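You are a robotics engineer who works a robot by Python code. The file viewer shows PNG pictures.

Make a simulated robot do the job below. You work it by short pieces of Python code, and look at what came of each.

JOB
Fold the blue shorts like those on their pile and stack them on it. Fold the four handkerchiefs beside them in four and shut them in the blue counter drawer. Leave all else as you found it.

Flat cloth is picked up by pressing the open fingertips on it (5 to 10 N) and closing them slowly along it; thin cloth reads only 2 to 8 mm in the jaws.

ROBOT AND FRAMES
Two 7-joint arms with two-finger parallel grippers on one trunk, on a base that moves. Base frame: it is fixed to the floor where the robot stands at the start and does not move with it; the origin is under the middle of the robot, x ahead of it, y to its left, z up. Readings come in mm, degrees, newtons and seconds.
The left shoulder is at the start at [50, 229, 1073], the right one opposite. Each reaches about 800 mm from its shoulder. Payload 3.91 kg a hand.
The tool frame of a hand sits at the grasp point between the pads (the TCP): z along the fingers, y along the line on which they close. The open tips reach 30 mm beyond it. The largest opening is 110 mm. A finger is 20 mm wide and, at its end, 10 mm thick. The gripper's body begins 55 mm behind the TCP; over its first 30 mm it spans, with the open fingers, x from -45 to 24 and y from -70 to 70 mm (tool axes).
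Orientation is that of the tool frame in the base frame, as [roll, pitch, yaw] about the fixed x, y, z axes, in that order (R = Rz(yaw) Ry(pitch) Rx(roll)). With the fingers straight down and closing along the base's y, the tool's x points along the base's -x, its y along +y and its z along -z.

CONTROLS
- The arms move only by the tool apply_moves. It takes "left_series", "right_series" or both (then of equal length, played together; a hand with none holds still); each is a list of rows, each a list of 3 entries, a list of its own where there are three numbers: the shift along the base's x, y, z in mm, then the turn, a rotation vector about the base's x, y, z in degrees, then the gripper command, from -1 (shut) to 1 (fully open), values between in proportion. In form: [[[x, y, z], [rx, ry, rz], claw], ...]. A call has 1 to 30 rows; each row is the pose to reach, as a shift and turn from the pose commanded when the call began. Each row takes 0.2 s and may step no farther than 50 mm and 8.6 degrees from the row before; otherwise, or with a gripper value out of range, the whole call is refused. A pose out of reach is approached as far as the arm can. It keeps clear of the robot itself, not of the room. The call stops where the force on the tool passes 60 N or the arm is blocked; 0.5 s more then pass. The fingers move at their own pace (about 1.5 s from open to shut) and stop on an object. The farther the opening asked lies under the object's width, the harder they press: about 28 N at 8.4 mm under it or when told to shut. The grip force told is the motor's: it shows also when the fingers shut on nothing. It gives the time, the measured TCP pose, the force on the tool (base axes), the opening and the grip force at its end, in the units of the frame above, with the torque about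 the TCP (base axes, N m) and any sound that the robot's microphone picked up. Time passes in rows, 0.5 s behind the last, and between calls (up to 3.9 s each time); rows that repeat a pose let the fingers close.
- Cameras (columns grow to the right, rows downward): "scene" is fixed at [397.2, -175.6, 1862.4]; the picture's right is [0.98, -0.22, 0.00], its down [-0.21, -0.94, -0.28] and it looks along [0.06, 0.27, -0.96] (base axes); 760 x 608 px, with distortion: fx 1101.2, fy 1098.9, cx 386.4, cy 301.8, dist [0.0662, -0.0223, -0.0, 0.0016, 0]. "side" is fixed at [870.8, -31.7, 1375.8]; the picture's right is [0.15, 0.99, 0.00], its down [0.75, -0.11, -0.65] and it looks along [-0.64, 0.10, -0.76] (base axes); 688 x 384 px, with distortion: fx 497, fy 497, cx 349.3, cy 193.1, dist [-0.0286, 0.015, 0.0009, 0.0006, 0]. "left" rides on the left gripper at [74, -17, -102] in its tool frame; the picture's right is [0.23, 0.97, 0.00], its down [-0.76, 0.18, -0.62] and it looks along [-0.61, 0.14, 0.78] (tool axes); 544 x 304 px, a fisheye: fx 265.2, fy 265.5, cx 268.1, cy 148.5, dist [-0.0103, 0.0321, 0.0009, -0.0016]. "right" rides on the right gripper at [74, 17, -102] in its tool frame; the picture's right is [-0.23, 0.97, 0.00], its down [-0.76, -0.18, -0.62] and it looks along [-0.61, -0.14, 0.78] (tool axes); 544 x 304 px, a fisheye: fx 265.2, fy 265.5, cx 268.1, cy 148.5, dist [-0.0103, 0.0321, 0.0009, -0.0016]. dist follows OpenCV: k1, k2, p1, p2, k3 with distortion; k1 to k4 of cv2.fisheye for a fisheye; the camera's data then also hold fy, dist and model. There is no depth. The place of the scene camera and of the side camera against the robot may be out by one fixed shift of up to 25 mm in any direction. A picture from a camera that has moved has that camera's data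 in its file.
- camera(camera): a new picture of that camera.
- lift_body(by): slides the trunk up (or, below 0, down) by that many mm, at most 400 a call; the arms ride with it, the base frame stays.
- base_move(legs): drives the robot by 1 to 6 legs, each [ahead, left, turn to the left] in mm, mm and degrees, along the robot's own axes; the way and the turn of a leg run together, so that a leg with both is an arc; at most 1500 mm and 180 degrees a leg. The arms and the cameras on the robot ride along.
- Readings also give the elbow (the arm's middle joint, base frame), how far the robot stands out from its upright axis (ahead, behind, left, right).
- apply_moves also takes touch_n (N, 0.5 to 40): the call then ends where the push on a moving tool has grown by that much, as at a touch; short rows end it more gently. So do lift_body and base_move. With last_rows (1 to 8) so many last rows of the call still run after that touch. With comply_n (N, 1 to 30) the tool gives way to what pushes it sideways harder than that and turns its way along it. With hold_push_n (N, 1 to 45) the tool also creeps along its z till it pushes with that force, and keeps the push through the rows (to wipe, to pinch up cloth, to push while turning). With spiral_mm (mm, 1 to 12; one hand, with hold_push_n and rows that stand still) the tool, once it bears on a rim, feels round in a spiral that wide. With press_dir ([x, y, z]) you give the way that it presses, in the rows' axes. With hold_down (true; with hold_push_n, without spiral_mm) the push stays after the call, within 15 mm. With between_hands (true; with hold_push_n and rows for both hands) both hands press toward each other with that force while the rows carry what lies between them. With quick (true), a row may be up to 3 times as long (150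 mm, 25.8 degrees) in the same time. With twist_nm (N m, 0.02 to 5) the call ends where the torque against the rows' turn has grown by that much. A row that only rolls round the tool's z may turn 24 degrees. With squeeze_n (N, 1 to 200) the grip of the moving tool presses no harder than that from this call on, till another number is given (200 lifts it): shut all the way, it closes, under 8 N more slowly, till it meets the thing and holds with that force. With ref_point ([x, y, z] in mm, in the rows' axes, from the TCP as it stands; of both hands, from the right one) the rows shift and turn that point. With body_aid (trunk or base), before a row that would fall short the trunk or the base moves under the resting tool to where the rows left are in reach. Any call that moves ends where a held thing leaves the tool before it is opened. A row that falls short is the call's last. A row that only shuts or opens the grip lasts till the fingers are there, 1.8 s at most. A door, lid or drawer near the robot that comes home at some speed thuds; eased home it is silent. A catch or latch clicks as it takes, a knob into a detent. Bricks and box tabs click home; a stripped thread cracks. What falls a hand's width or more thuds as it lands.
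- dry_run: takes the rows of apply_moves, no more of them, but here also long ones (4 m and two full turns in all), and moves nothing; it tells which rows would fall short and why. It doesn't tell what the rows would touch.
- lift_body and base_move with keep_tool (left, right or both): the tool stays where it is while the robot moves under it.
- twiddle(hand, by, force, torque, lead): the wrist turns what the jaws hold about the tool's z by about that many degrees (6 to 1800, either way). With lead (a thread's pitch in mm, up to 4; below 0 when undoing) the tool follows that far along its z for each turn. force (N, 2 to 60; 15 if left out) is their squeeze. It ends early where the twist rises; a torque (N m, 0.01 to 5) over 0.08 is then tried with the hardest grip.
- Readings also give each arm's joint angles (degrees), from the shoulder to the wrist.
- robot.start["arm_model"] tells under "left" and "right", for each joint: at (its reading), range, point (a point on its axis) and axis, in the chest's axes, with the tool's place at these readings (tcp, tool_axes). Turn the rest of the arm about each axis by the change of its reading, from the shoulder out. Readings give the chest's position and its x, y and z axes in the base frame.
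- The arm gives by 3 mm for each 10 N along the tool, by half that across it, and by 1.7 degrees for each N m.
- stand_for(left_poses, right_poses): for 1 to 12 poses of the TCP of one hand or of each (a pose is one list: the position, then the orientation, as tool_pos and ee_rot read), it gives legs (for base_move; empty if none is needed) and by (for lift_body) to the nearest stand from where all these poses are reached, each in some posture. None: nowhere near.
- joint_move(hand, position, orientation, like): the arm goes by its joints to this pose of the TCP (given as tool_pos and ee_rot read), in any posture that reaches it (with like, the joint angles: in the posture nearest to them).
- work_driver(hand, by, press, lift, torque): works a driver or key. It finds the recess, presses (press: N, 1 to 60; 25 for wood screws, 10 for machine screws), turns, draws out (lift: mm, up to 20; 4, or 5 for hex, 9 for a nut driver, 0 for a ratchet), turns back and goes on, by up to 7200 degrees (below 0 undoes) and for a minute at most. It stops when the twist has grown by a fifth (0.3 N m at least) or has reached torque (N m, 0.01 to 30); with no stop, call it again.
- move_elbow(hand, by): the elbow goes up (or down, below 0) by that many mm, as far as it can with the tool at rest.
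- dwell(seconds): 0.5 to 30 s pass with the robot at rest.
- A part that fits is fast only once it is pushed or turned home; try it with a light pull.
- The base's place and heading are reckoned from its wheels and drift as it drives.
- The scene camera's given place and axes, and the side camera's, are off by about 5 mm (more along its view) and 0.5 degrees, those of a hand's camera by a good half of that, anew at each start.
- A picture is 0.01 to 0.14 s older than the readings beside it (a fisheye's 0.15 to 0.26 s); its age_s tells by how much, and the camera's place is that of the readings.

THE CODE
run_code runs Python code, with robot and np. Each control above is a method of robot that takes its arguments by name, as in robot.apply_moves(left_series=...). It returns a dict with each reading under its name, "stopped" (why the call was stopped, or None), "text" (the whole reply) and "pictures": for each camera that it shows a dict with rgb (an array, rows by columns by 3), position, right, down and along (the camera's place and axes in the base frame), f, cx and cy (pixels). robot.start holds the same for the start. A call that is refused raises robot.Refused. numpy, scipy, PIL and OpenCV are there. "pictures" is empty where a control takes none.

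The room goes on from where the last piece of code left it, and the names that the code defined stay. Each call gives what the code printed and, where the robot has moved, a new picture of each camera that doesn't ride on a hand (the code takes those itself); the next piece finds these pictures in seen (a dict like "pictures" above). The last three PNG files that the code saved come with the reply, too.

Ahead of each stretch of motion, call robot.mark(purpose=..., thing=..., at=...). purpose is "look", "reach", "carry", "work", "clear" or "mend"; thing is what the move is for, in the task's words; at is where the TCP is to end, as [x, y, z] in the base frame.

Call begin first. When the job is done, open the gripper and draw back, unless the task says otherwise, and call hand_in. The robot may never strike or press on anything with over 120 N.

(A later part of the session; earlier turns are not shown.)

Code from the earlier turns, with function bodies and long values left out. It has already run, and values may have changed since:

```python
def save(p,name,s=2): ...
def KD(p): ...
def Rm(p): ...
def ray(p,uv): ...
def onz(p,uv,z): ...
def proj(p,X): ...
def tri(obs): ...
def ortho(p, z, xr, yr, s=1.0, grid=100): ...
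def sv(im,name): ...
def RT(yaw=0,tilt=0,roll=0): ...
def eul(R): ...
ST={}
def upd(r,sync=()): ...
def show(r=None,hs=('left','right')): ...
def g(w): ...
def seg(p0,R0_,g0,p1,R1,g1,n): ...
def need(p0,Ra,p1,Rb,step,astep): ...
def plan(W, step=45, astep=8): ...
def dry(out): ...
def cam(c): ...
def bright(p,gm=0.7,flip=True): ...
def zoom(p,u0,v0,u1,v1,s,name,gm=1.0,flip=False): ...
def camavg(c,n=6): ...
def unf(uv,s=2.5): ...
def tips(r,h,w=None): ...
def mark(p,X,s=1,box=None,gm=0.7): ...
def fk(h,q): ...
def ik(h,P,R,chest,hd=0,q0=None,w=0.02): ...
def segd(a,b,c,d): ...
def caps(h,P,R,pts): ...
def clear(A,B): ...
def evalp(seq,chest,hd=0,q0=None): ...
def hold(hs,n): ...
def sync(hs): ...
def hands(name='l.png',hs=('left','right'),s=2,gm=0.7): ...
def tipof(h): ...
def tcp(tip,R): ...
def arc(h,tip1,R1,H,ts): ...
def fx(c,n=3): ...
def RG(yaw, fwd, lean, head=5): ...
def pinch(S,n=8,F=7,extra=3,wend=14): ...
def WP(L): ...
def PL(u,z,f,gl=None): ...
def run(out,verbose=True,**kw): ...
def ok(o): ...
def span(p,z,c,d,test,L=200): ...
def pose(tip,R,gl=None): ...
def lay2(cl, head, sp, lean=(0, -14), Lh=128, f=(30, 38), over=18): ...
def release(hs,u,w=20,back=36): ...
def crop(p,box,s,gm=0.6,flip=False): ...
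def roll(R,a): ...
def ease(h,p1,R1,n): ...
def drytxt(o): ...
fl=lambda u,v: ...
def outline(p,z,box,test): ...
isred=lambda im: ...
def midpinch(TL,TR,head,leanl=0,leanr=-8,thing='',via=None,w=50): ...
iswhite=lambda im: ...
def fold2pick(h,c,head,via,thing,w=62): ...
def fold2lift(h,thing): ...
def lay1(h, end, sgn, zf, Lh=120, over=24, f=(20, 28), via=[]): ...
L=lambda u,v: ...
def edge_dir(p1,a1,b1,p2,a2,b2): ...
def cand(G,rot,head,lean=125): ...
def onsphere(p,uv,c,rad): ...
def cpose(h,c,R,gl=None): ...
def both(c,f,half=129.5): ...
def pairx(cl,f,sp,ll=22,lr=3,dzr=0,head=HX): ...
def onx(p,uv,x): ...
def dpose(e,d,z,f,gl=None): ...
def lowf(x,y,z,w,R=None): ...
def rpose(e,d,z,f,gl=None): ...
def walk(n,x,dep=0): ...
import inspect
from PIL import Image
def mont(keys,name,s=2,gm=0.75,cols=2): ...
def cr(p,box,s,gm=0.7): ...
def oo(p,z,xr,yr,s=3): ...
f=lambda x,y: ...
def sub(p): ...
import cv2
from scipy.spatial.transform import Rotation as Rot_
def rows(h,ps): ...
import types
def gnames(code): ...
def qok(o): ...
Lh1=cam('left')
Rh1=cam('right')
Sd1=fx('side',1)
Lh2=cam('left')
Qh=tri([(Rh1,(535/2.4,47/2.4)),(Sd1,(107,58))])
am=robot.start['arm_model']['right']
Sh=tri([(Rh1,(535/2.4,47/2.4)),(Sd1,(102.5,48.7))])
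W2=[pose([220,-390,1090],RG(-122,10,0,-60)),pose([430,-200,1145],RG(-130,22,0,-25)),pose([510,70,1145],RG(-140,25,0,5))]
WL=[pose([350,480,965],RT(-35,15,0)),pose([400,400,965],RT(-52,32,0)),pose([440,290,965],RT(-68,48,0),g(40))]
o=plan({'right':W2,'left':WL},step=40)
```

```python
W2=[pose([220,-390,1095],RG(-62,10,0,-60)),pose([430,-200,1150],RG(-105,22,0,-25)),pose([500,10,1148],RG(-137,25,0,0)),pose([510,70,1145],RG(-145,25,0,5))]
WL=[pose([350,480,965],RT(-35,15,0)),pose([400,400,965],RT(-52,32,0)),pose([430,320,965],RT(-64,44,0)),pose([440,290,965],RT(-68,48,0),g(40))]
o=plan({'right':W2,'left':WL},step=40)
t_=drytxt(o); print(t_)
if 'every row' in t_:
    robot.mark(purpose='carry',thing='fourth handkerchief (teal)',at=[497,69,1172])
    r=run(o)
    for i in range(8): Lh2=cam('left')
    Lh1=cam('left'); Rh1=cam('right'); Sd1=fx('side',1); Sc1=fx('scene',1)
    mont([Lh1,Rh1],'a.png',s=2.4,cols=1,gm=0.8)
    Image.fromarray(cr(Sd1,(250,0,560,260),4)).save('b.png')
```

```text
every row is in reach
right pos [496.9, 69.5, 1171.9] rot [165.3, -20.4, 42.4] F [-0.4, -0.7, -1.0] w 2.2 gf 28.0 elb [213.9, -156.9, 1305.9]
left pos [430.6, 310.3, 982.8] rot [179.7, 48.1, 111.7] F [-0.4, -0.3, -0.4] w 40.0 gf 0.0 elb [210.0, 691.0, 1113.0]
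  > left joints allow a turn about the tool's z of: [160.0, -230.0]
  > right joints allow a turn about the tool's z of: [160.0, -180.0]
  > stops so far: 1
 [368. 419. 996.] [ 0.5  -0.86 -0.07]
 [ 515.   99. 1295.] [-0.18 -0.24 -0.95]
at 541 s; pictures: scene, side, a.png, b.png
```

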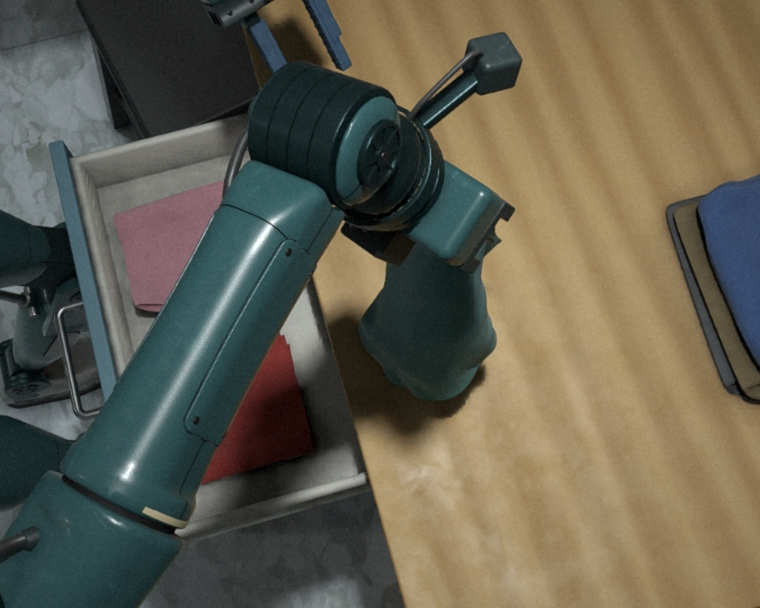

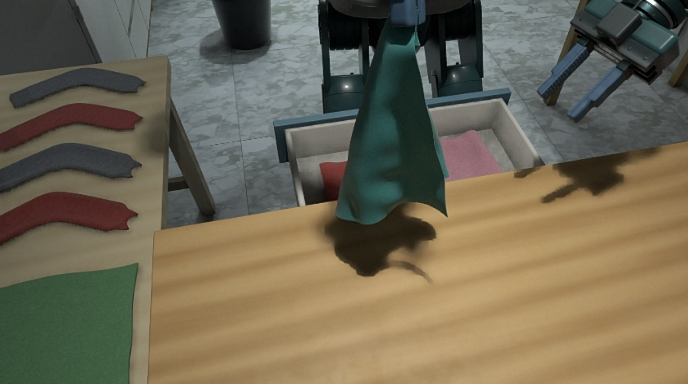

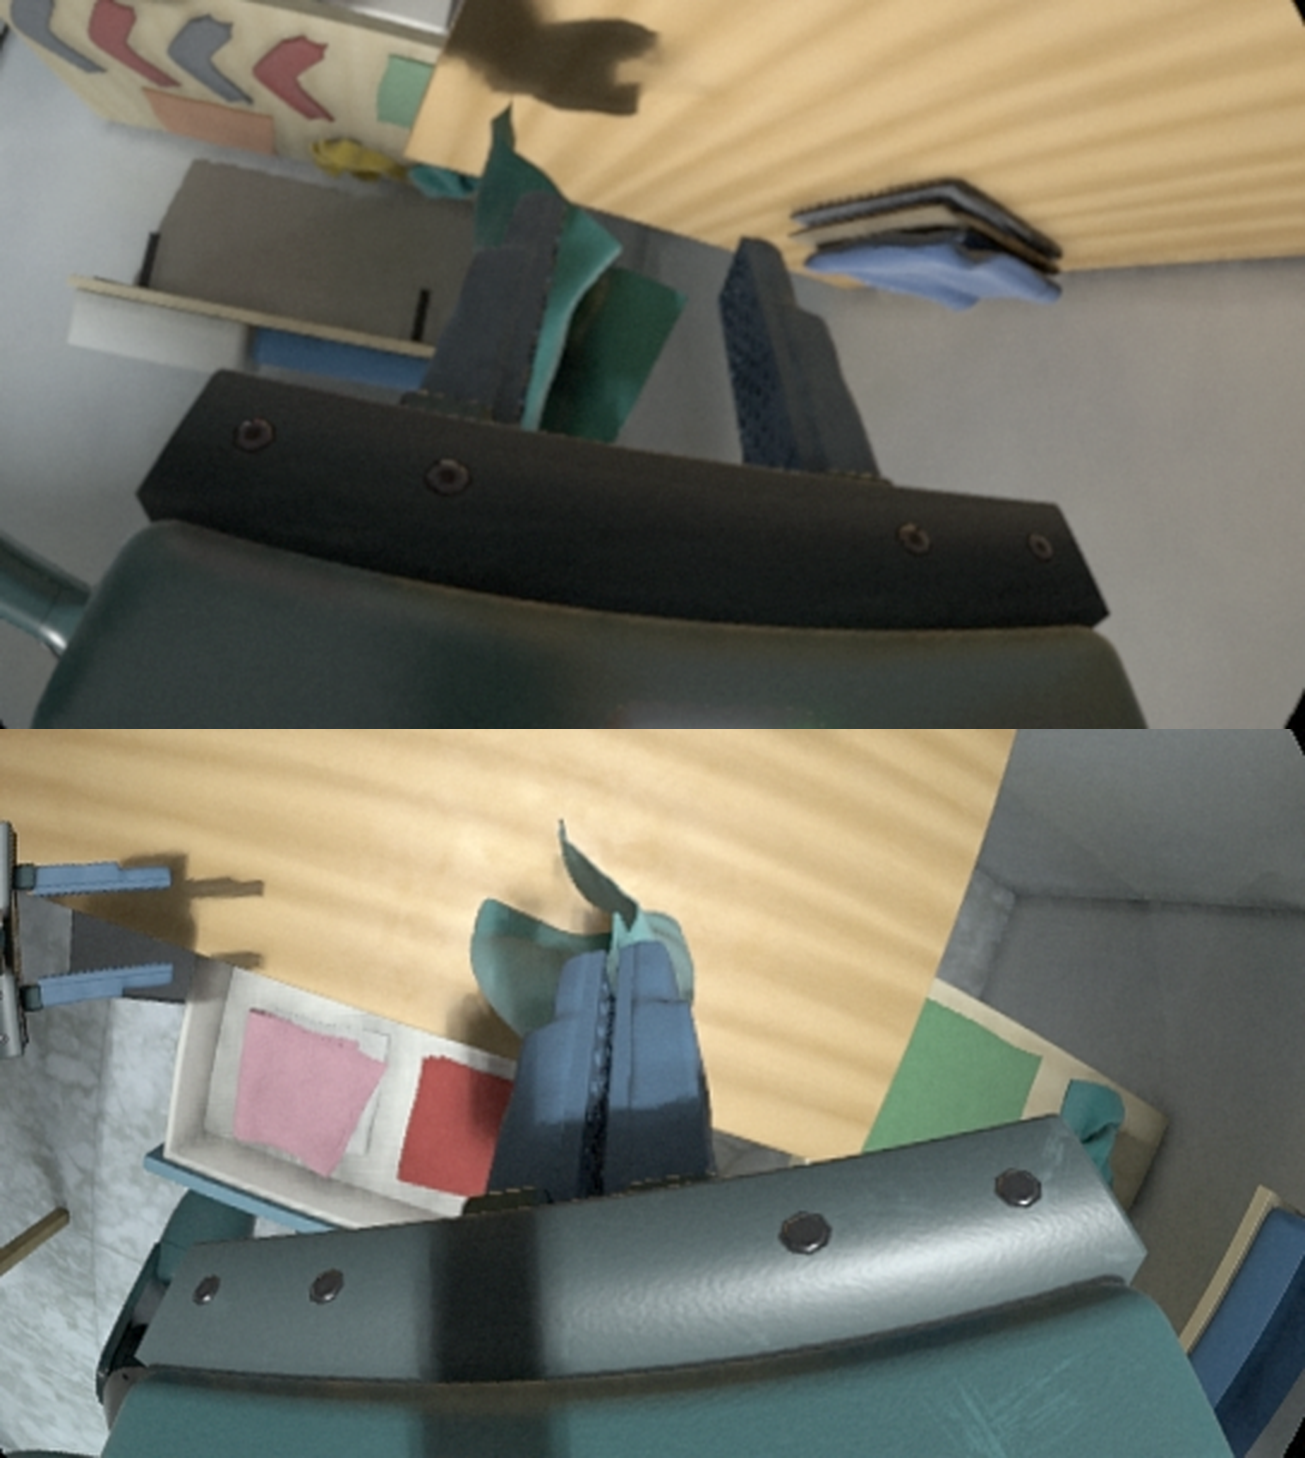

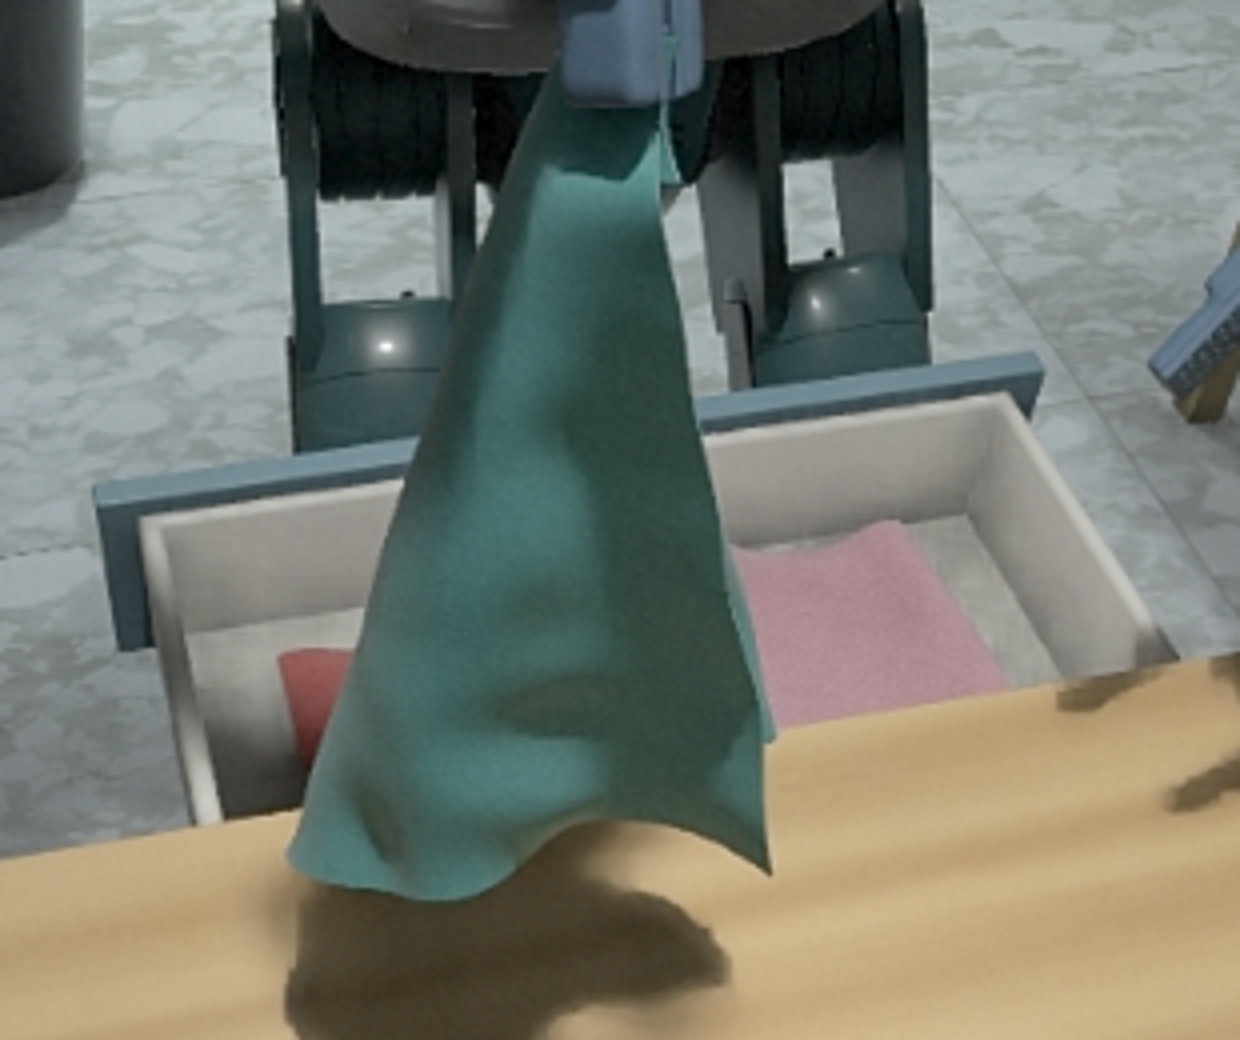

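```python
for i in range(6): Lh2=cam('left')
Lh1=camavg('left',2); Rh1=camavg('right',2); Sd1=fx('side',2); Sc1=fx('scene',1)
def gridcrop(p,box,s,gm=0.75,step=10):
    a=cr(p,box,s,gm).copy()
    for x_ in range((box[0]//step+1)*step,box[2],step):
        X=int((x_-box[0]+0.5)*s); cv2.line(a,(X,0),(X,8),(255,255,0),1)
        if x_%(2*step)==0: cv2.putText(a,str(x_),(X-14,22),cv2.FONT_HERSHEY_SIMPLEX,0.45,(255,255,0),1)
    for y_ in range((box[1]//step+1)*step,box[3],step):
        Y=int((y_-box[1]+0.5)*s); cv2.line(a,(0,Y),(8,Y),(255,255,0),1)
        if y_%(2*step)==0: cv2.putText(a,str(y_),(10,Y+4),cv2.FONT_HERSHEY_SIMPLEX,0.45,(255,255,0),1)
    return a
Image.fromarray(np.hstack([gridcrop(Lh1,(180,30,320,190),6),gridcrop(Rh1,(170,10,310,170),6)])).save('a.png')
Image.fromarray(gridcrop(Sd1,(310,0,480,240),5)).save('b.png')
```

```text
at 545 s; pictures: a.png, b.png
```

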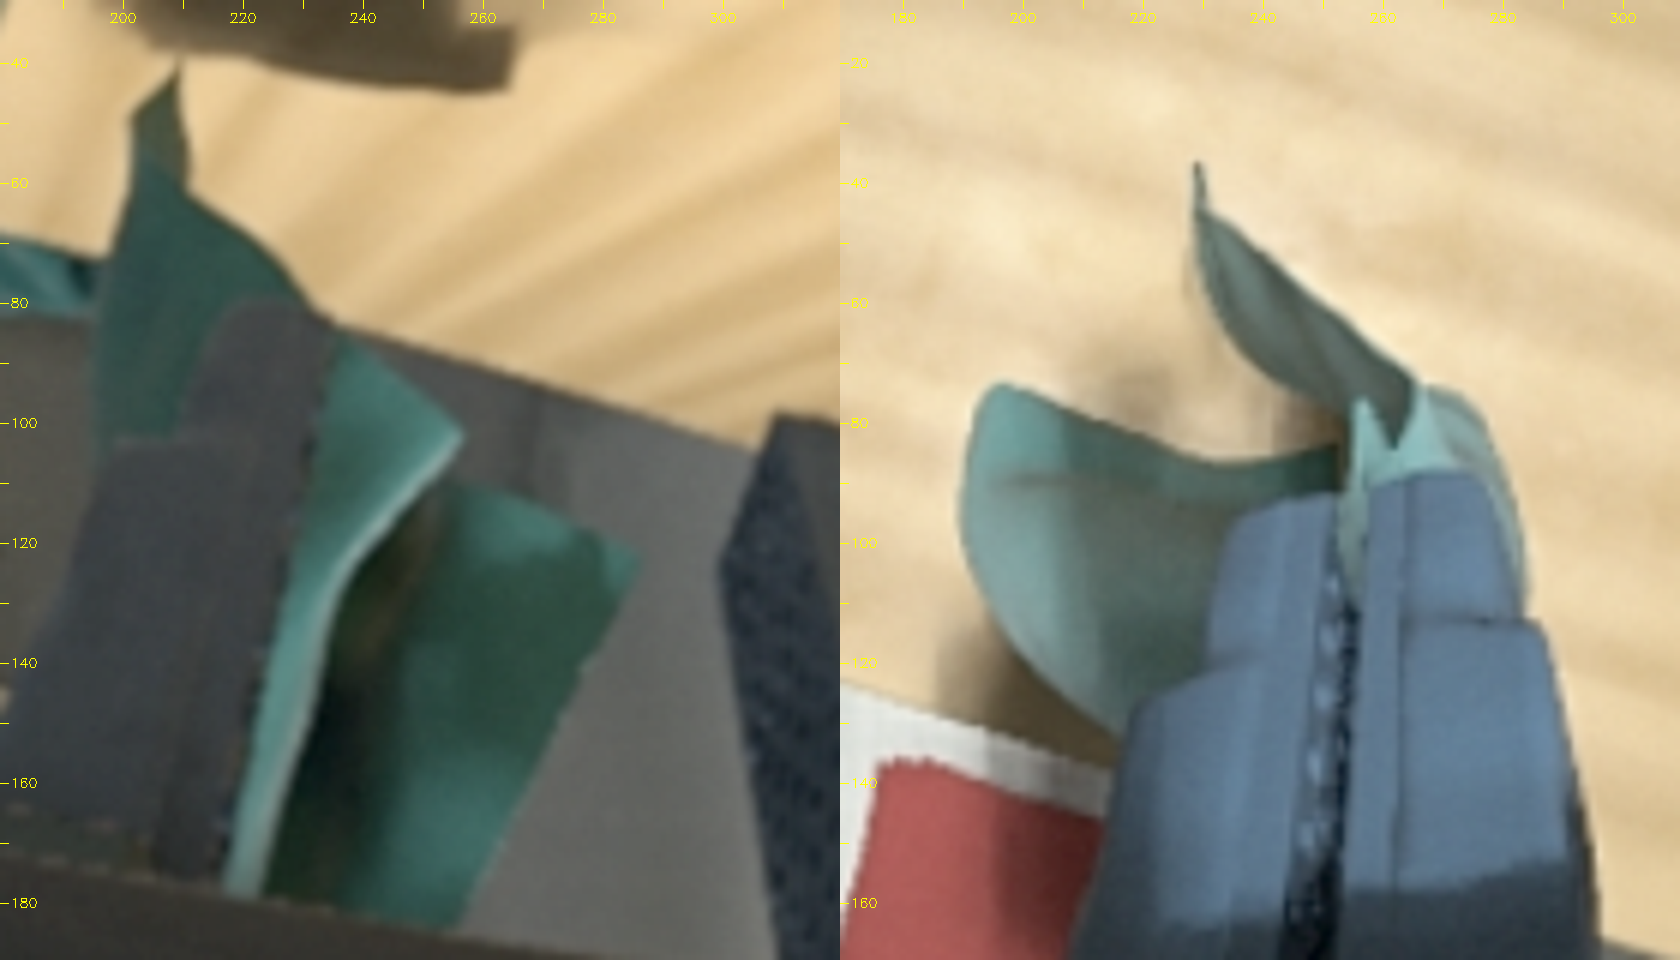

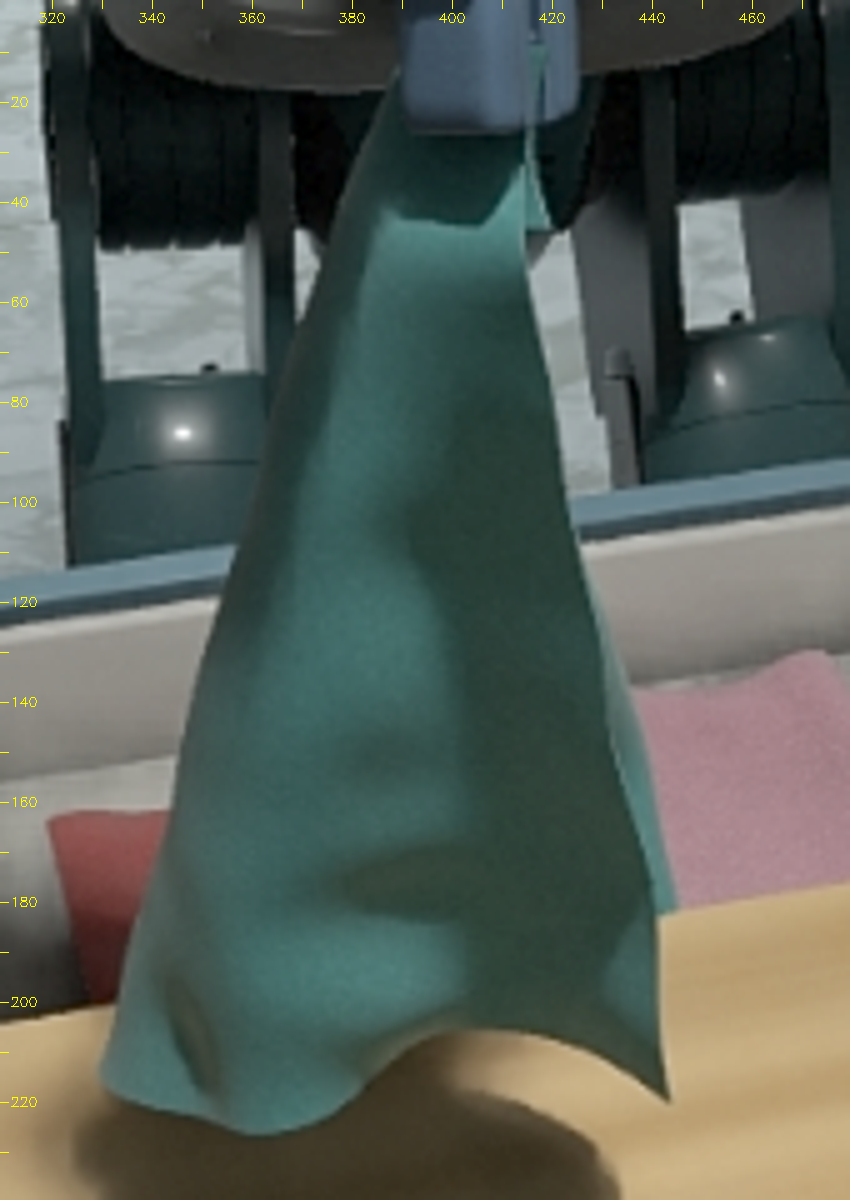

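```python
tR=tipof('right')
Q3=tri([(Lh1,(286.5,122)),(Rh1,(229,36)),(Sd1,(443.5,220.5))]); print('Q',Q3,np.linalg.norm(Q3[0]-tR))
print(' LR',tri([(Lh1,(286.5,122)),(Rh1,(229,36))]),' LS',tri([(Lh1,(286.5,122)),(Sd1,(443.5,220.5))]))
S3=tri([(Lh1,(257,102)),(Rh1,(195.5,73.5)),(Sd1,(445,182))]); print('S',S3,np.linalg.norm(S3[0]-tR))
print(' LR',tri([(Lh1,(257,102)),(Rh1,(195.5,73.5))]),' LS',tri([(Lh1,(257,102)),(Sd1,(445,182))]))
print('Q up',edge_dir(Lh1,(286.5,122),(275,145),Sd1,(443.5,220.5),(441,185)))
print('Q in',edge_dir(Lh1,(286.5,122),(270,114),Sd1,(443.5,220.5),(428,210)))
print('S up',edge_dir(Lh1,(257,102),(240,121),Rh1,(195.5,73.5),(190,92)))
print('S in',edge_dir(Lh1,(257,102),(240,87),Rh1,(195.5,73.5),(215,81)))
```

```text
Q (array([565.6, 116.3, 930.6]), [1.2, 5.7, 5.4]) 226.27949531497543
 LR (array([566.4, 119.5, 930.3]), [2.9, 2.9])  LS (array([564.5, 113.1, 929.9]), [2.3, 2.3])
S (array([502.9, 138. , 921. ]), [1.6, 4.8, 6.0]) 234.20164388833825
 LR (array([503.3, 142.3, 921.5]), [0.7, 0.7])  LS (array([503.8, 133.5, 920.9]), [3.0, 3.0])
Q up (array([-0.27, -0.12,  0.96]), 47)
Q in (array([-0.86, -0.43, -0.27]), 65)
S up (array([-0.49, -0.16,  0.86]), 77)
S in (array([ 0.01, -0.9 , -0.44]), 66)
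at 545 s; pictures: none, as the robot has not moved
```

```python
RS=RT(-90,72,0); ax=RS.apply([0,0,1]); print(ax)
tS=np.array([495.,118.,927.])
o=plan({'left':[pose([478,232,962],RT(-82,63,0),g(44)),pose(tS-55*ax,RS,g(44))]},step=25,astep=6)
o_full=plan({'left':[pose([478,232,962],RT(-82,63,0),g(44)),pose(tS-55*ax,RS,g(44)),pose(tS,RS,g(44))]},step=25,astep=6)
t_=drytxt(o_full); print(t_)
if 'every row' in t_:
    robot.mark(purpose='reach',thing='fourth handkerchief (teal), its side corner',at=list(np.round(tS-30*ax)))
    r=run(o); print(r['left_joint angles'])
    Lh1=camavg('left',2); Rh1=camavg('right',2)
    Image.fromarray(np.hstack([gridcrop(Lh1,(170,20,350,200),5),gridcrop(Rh1,(110,0,290,180),5)])).save('a.png')
```

```text
[ 1.66533454e-16 -9.51056516e-01 -3.09016994e-01]
every row is in reach
left pos [493.9, 198.0, 951.1] rot [179.5, 72.1, 89.5] F [-0.1, -0.3, -0.3] w 43.1 gf 0.1 elb [266.8, 576.1, 1007.9]
  > left joints allow a turn about the tool's z of: [110.0, -260.0]
  > stops so far: 1
[62.9, 26.2, -68.4, 75.6, 128.6, -49.1, -71.1]
at 547 s; pictures: scene, side, a.png
```

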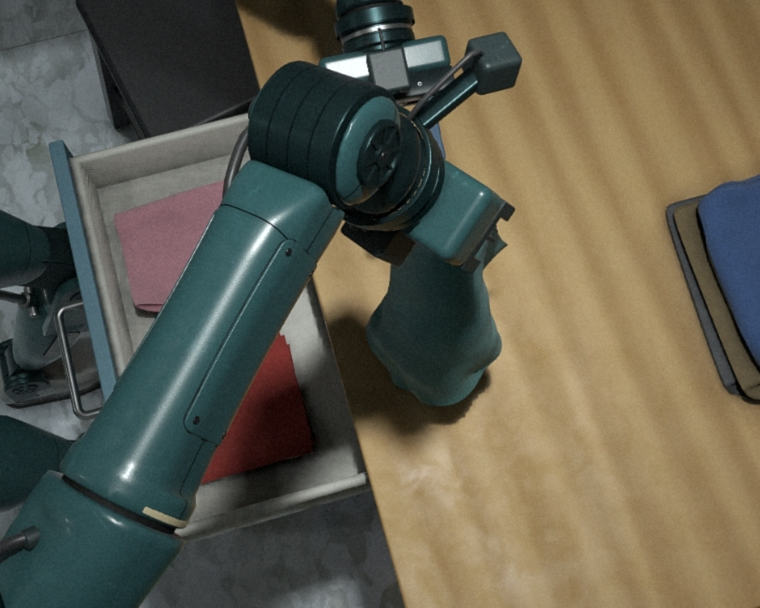

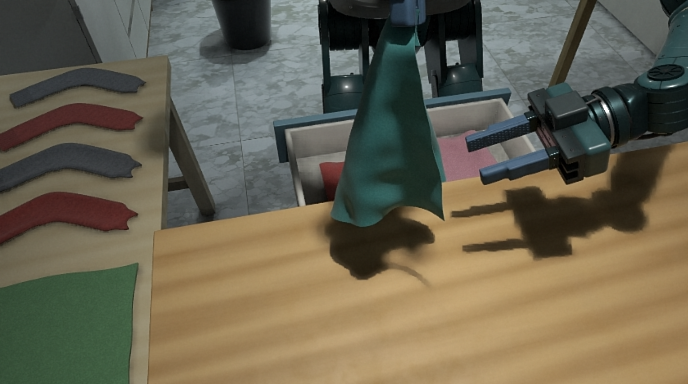

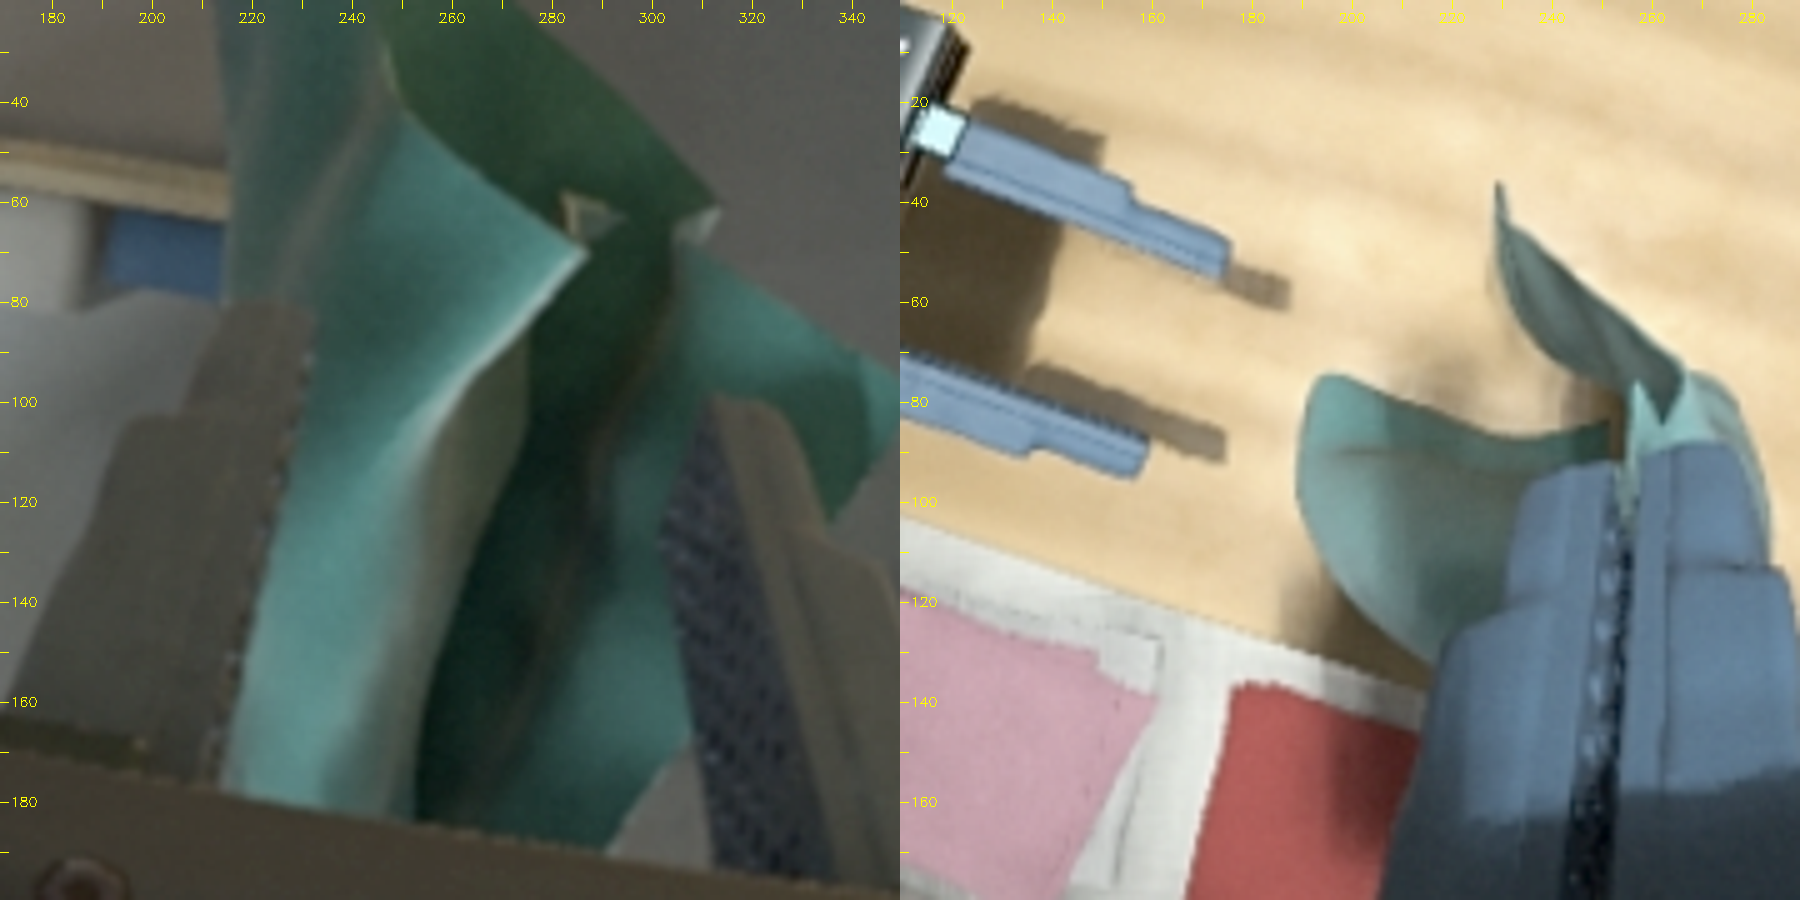

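```python
S3=tri([(Lh1,(287.5,70.5)),(Rh1,(195.5,74))]); print('S',S3)
# left finger tips as seen by the right camera, against their told place
tl=np.array(ST['left_tool_pos'])+30*ax
for s_ in (-1,1):
    X=tl+s_*np.array([26.5,0,0])+np.array([0,-3.1,9.5])
    print(s_,np.round(X,1),np.round(proj(Rh1,X),1))
print('S up',edge_dir(Lh1,(287.5,70.5),(256,105),Rh1,(195.5,74),(189,92)))
print('S in',edge_dir(Lh1,(287.5,70.5),(258,48),Rh1,(195.5,74),(215,81)))
```

```text
S (array([503.8, 142.7, 919. ]), [0.5, 0.5])
-1 [467.4 166.4 951.3] [[165.6  92.7]]
1 [520.4 166.4 951.3] [[181.3  54.6]]
S up (array([-0.47, -0.13,  0.87]), 81)
S in (array([ 0.05, -1.  , -0.01]), 63)
at 547 s; pictures: none, as the robot has not moved
```

```python
tS=np.array([497.,110.,930.])
o=plan({'left':[pose(tS-20*ax,RS,g(40)),pose(tS,RS,g(30))]},step=14)
o['left']+= [(o['left'][-1][0],RS,g(16))]+[(o['left'][-1][0],RS,-1.0)]*3
robot.mark(purpose='reach',thing='fourth handkerchief (teal), its side corner',at=list(np.round(tS-30*ax)))
r=run(o)
Lh1=camavg('left',2); Rh1=camavg('right',2); Sd1=fx('side',2)
Image.fromarray(np.hstack([gridcrop(Lh1,(170,20,350,200),5),gridcrop(Rh1,(110,0,290,180),5)])).save('a.png')
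Image.fromarray(gridcrop(Sd1,(310,0,520,240),5)).save('b.png')
```

```text
left pos [496.3, 138.4, 936.6] rot [179.5, 72.0, 89.4] F [-0.4, -0.4, -0.5] w 2.0 gf 28.3 elb [281.0, 528.0, 1003.9]
  > left joints allow a turn about the tool's z of: [100.0, -260.0]
  > stops so far: 1
at 550 s; pictures: scene, side, a.png, b.png
```

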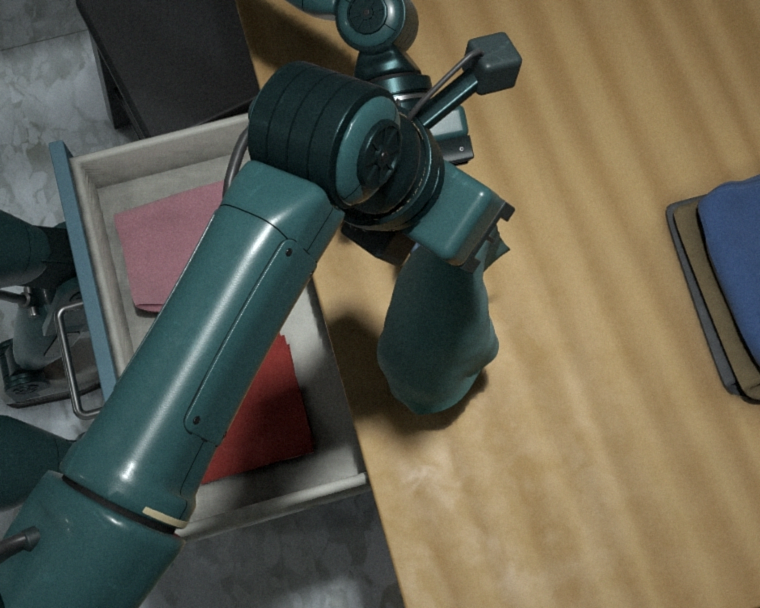

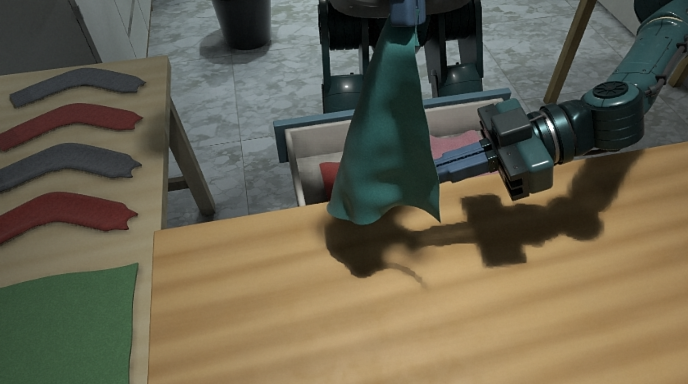

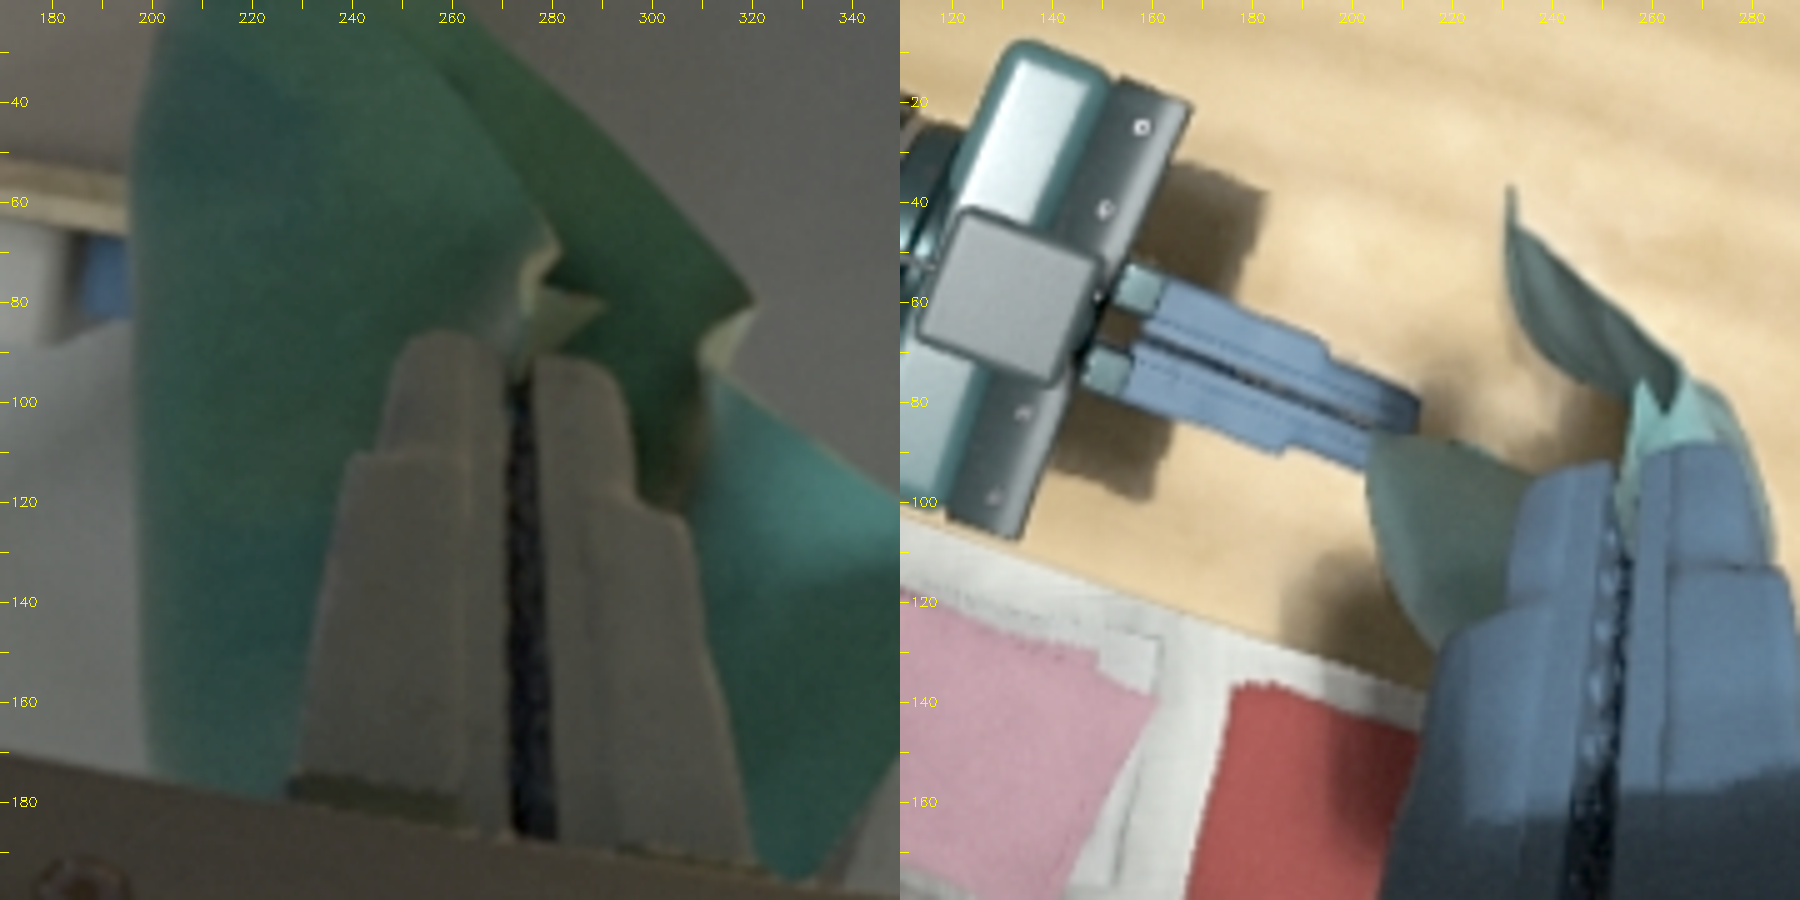

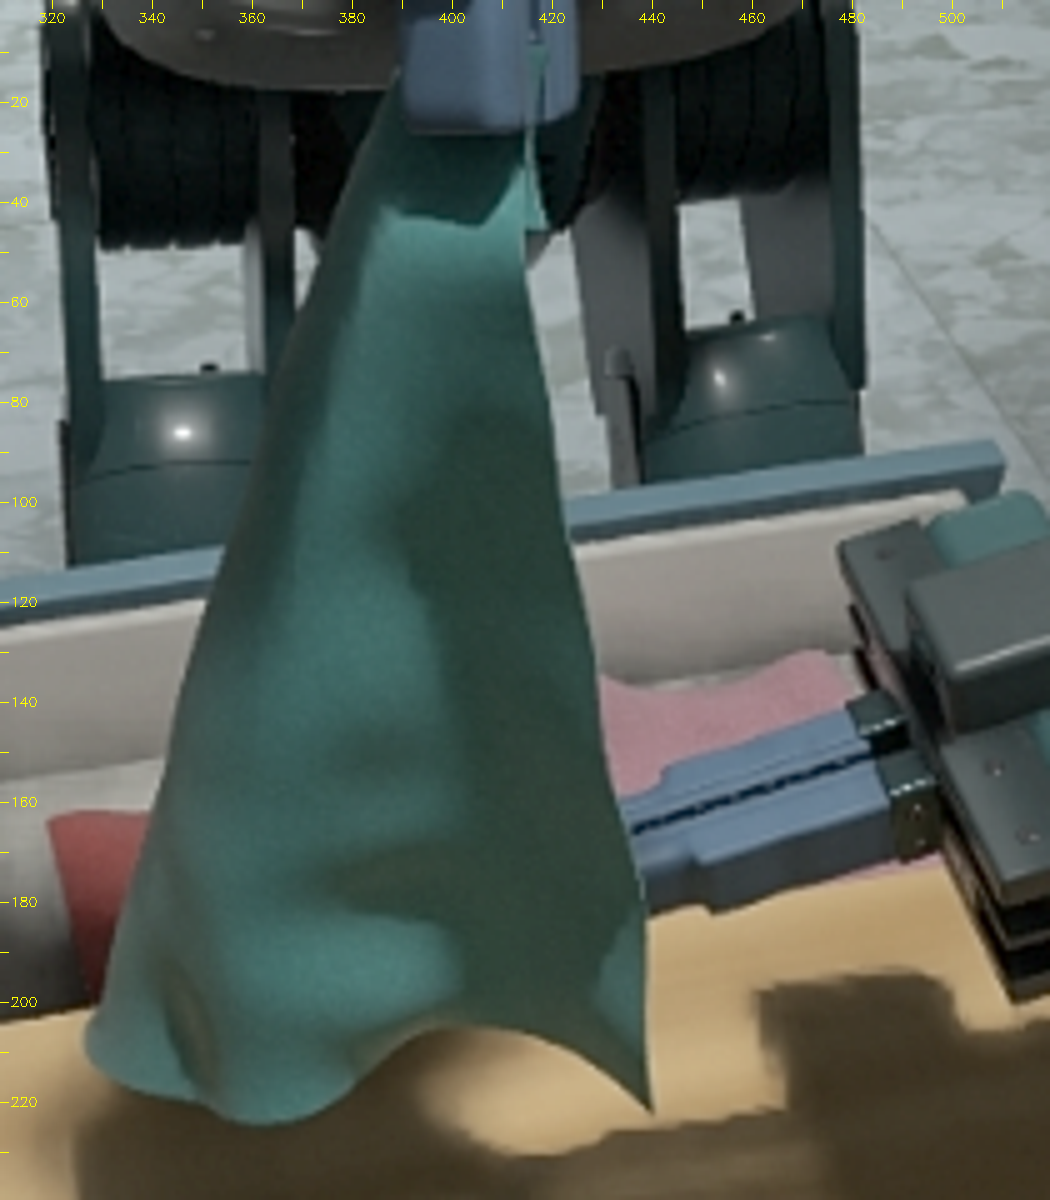

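```python
WR=[pose([490,85,1160],RG(-185,24,0,5)),pose([465,115,1135],RG(-230,20,0,5)),pose([436,151,1082],RG(-268,15,0,4))]
WL=[pose([485,205,985],RT(-88,52,0),-1.0),pose([455,305,1040],RG(-90,8,0,4)*Rot_.from_rotvec([0,-np.radians(25),0])),pose([421,370,1076],RG(-90,15,0,4))]
print(np.round(WL[1][1].apply([0,0,1]),2),np.round(RT(-90,25,0).apply([0,0,1]),2))
o=plan({'right':WR,'left':WL},step=26,astep=7)
tips={h:np.array([p+30*R.apply([0,0,1]) for p,R,_ in o[h]]) for h in o}
print(np.round(np.linalg.norm(tips['left']-tips['right'],axis=1)))
print(drytxt(o))
```

```text
[ 0.16 -0.41 -0.9 ] [ 0.   -0.42 -0.91]
[215. 213. 211. 210. 211. 212. 209. 207. 206. 206. 207. 209. 213. 211.
 211. 211. 213. 216. 220.]
right hand would fall short: row 9, 10, 11, 12, 13, 14, 15, 16, 17, 18, 19 (row 9: joint 2 at its end (1 is at the shoulder); short by 5.0 mm and 3.0 degrees; another posture of the arm reaches the last pose; with body_aid the robot looks for a place from which the rows are in reach)
at 550 s; pictures: scene, side
```

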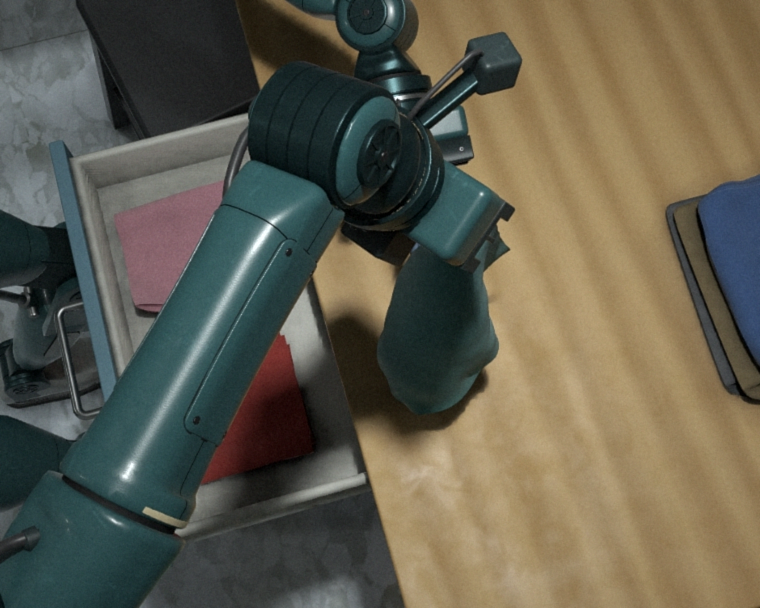

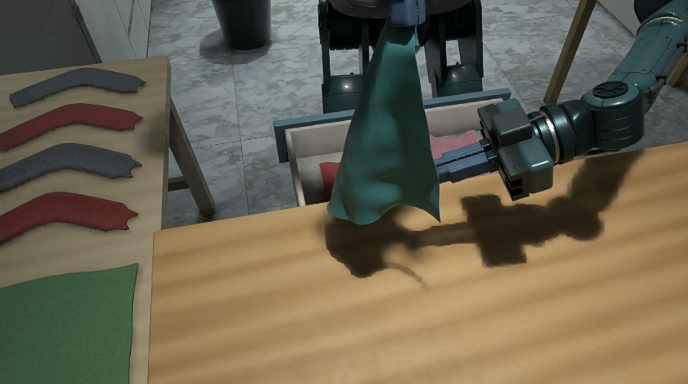

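```python
print(ST['right_joint angles'],ST['right_elbow'],ST['left_joint angles'])
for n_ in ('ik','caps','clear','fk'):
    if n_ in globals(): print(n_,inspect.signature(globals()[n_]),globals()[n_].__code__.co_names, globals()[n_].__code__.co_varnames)
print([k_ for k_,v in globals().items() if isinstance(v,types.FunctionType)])
```

```text
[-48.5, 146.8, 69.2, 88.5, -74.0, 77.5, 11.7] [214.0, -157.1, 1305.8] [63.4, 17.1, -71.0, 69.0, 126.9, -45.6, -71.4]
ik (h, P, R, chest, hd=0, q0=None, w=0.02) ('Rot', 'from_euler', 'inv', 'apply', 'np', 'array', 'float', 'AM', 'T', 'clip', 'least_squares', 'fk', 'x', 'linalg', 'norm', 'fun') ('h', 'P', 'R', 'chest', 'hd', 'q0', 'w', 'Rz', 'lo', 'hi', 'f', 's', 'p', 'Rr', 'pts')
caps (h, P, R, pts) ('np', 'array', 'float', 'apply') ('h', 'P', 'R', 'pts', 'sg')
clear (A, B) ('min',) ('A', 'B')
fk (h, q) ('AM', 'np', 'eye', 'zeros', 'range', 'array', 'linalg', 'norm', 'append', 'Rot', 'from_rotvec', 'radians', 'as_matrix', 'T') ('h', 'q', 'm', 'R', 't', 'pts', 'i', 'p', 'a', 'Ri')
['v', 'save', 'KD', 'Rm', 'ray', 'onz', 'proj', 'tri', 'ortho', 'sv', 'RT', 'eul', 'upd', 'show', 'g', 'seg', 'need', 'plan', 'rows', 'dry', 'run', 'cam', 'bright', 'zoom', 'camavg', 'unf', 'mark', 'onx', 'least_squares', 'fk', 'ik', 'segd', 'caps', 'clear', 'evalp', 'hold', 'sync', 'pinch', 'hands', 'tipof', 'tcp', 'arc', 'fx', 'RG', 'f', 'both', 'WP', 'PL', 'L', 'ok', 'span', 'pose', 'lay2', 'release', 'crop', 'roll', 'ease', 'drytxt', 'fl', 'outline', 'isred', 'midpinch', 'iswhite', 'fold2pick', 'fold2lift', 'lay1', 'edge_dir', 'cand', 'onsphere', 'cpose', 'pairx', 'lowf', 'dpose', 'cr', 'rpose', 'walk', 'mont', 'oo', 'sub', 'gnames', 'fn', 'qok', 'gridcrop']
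at 550 s; pictures: none, as the robot has not moved
```

```python
def RF_(yaw,fwd,head):  # absolute yaw, fingers tilted by fwd toward heading head
    return RG(yaw-head,fwd,0,head)
def drylong(WR,WL):
    S_={}
    for h,W in (('right',WR),('left',WL)):
        S_[h+'_series']=rows(h,[(p,R,-1.0) for p,R,_ in W])
    return robot.dry_run(**S_)
def mk(B,fB,hB,yB=-140):
    B=np.array(B,float)
    A=(B+np.array([510,70,1145]))/2
    WR=[pose(A,RF_(-140,(25+fB)/2,(5+hB)/2)),pose(B,RF_(yB,fB,hB)),pose((B+[436,151,1000])/2,RF_(-190,(fB+15)/2,5)),pose([450,151,1000],RF_(-240,20,4)),pose([660,165,810],RF_(-262,30,4))]
    WL=[pose(A+[0,130,-140],RT(-90,65,0)),pose(B+[20,195,-30],RT(-90,55,0)),pose((B+[436,151,1000])/2+[0,205,10],RT(-90,30,0)),pose([435,370,1025],RG(-90,15,0,4)),pose([645,385,805],RG(-90,30,0,4))]
    return WR,WL
import time
for B,fB,hB in [((370,-60,1020),55,10),((340,-90,1000),45,10),((300,-100,980),35,10),((380,-40,1000),65,25),((300,-60,950),35,30),((260,-120,950),20,20)]:
    WR,WL=mk(B,fB,hB)
    t_=drylong(WR,WL)['text']
    print(B,fB,hB,'::',t_[:330].replace('\n',' | '))
```

```text
(370, -60, 1020) 55 10 :: right hand would fall short: row 2, 3, 4, 5 (row 2: joint 4 at its end (1 is at the shoulder); short by 32.0 mm and 4.0 degrees; the last pose is in reach with the trunk moved by -100.0 mm; with body_aid the robot looks for a place from which the rows are in reach)
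(340, -90, 1000) 45 10 :: right hand would fall short: row 2, 3 (row 2: joint 4 at its end (1 is at the shoulder); short by 29.0 mm and 2.0 degrees; the last pose is in reach with the trunk moved by -100.0 mm; with body_aid the robot looks for a place from which the rows are in reach)
(300, -100, 980) 35 10 :: right hand would fall short: row 2, 3, 4, 5 (row 2: joint 4 at its end (1 is at the shoulder); short by 41.0 mm and 1.0 degrees; the last pose is in reach with the trunk moved by -100.0 mm; with body_aid the robot looks for a place from which the rows are in reach)
(380, -40, 1000) 65 25 :: right hand would fall short: row 3, 4, 5 (row 3: joint 4 at its end (1 is at the shoulder); short by 106.0 mm and 50.0 degrees; the last pose is in reach with the trunk moved by -100.0 mm; with body_aid the robot looks for a place from which the rows are in reach)
(300, -60, 950) 35 30 :: right hand would fall short: row 2, 3 (row 2: joint 4 at its end (1 is at the shoulder); short by 21.0 mm and 1.0 degrees; the last pose is in reach with the trunk moved by -100.0 mm; with body_aid the robot looks for a place from which the rows are in reach)
(260, -120, 950) 20 20 :: right hand would fall short: row 4, 5 (row 4: joint 1, 2 at its end (1 is at the shoulder); short by 27.0 mm and 8.0 degrees; the last pose is in reach with the trunk moved by -100.0 mm; with body_aid the robot looks for a place from which the rows are in reach)
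at 550 s; pictures: scene, side
```

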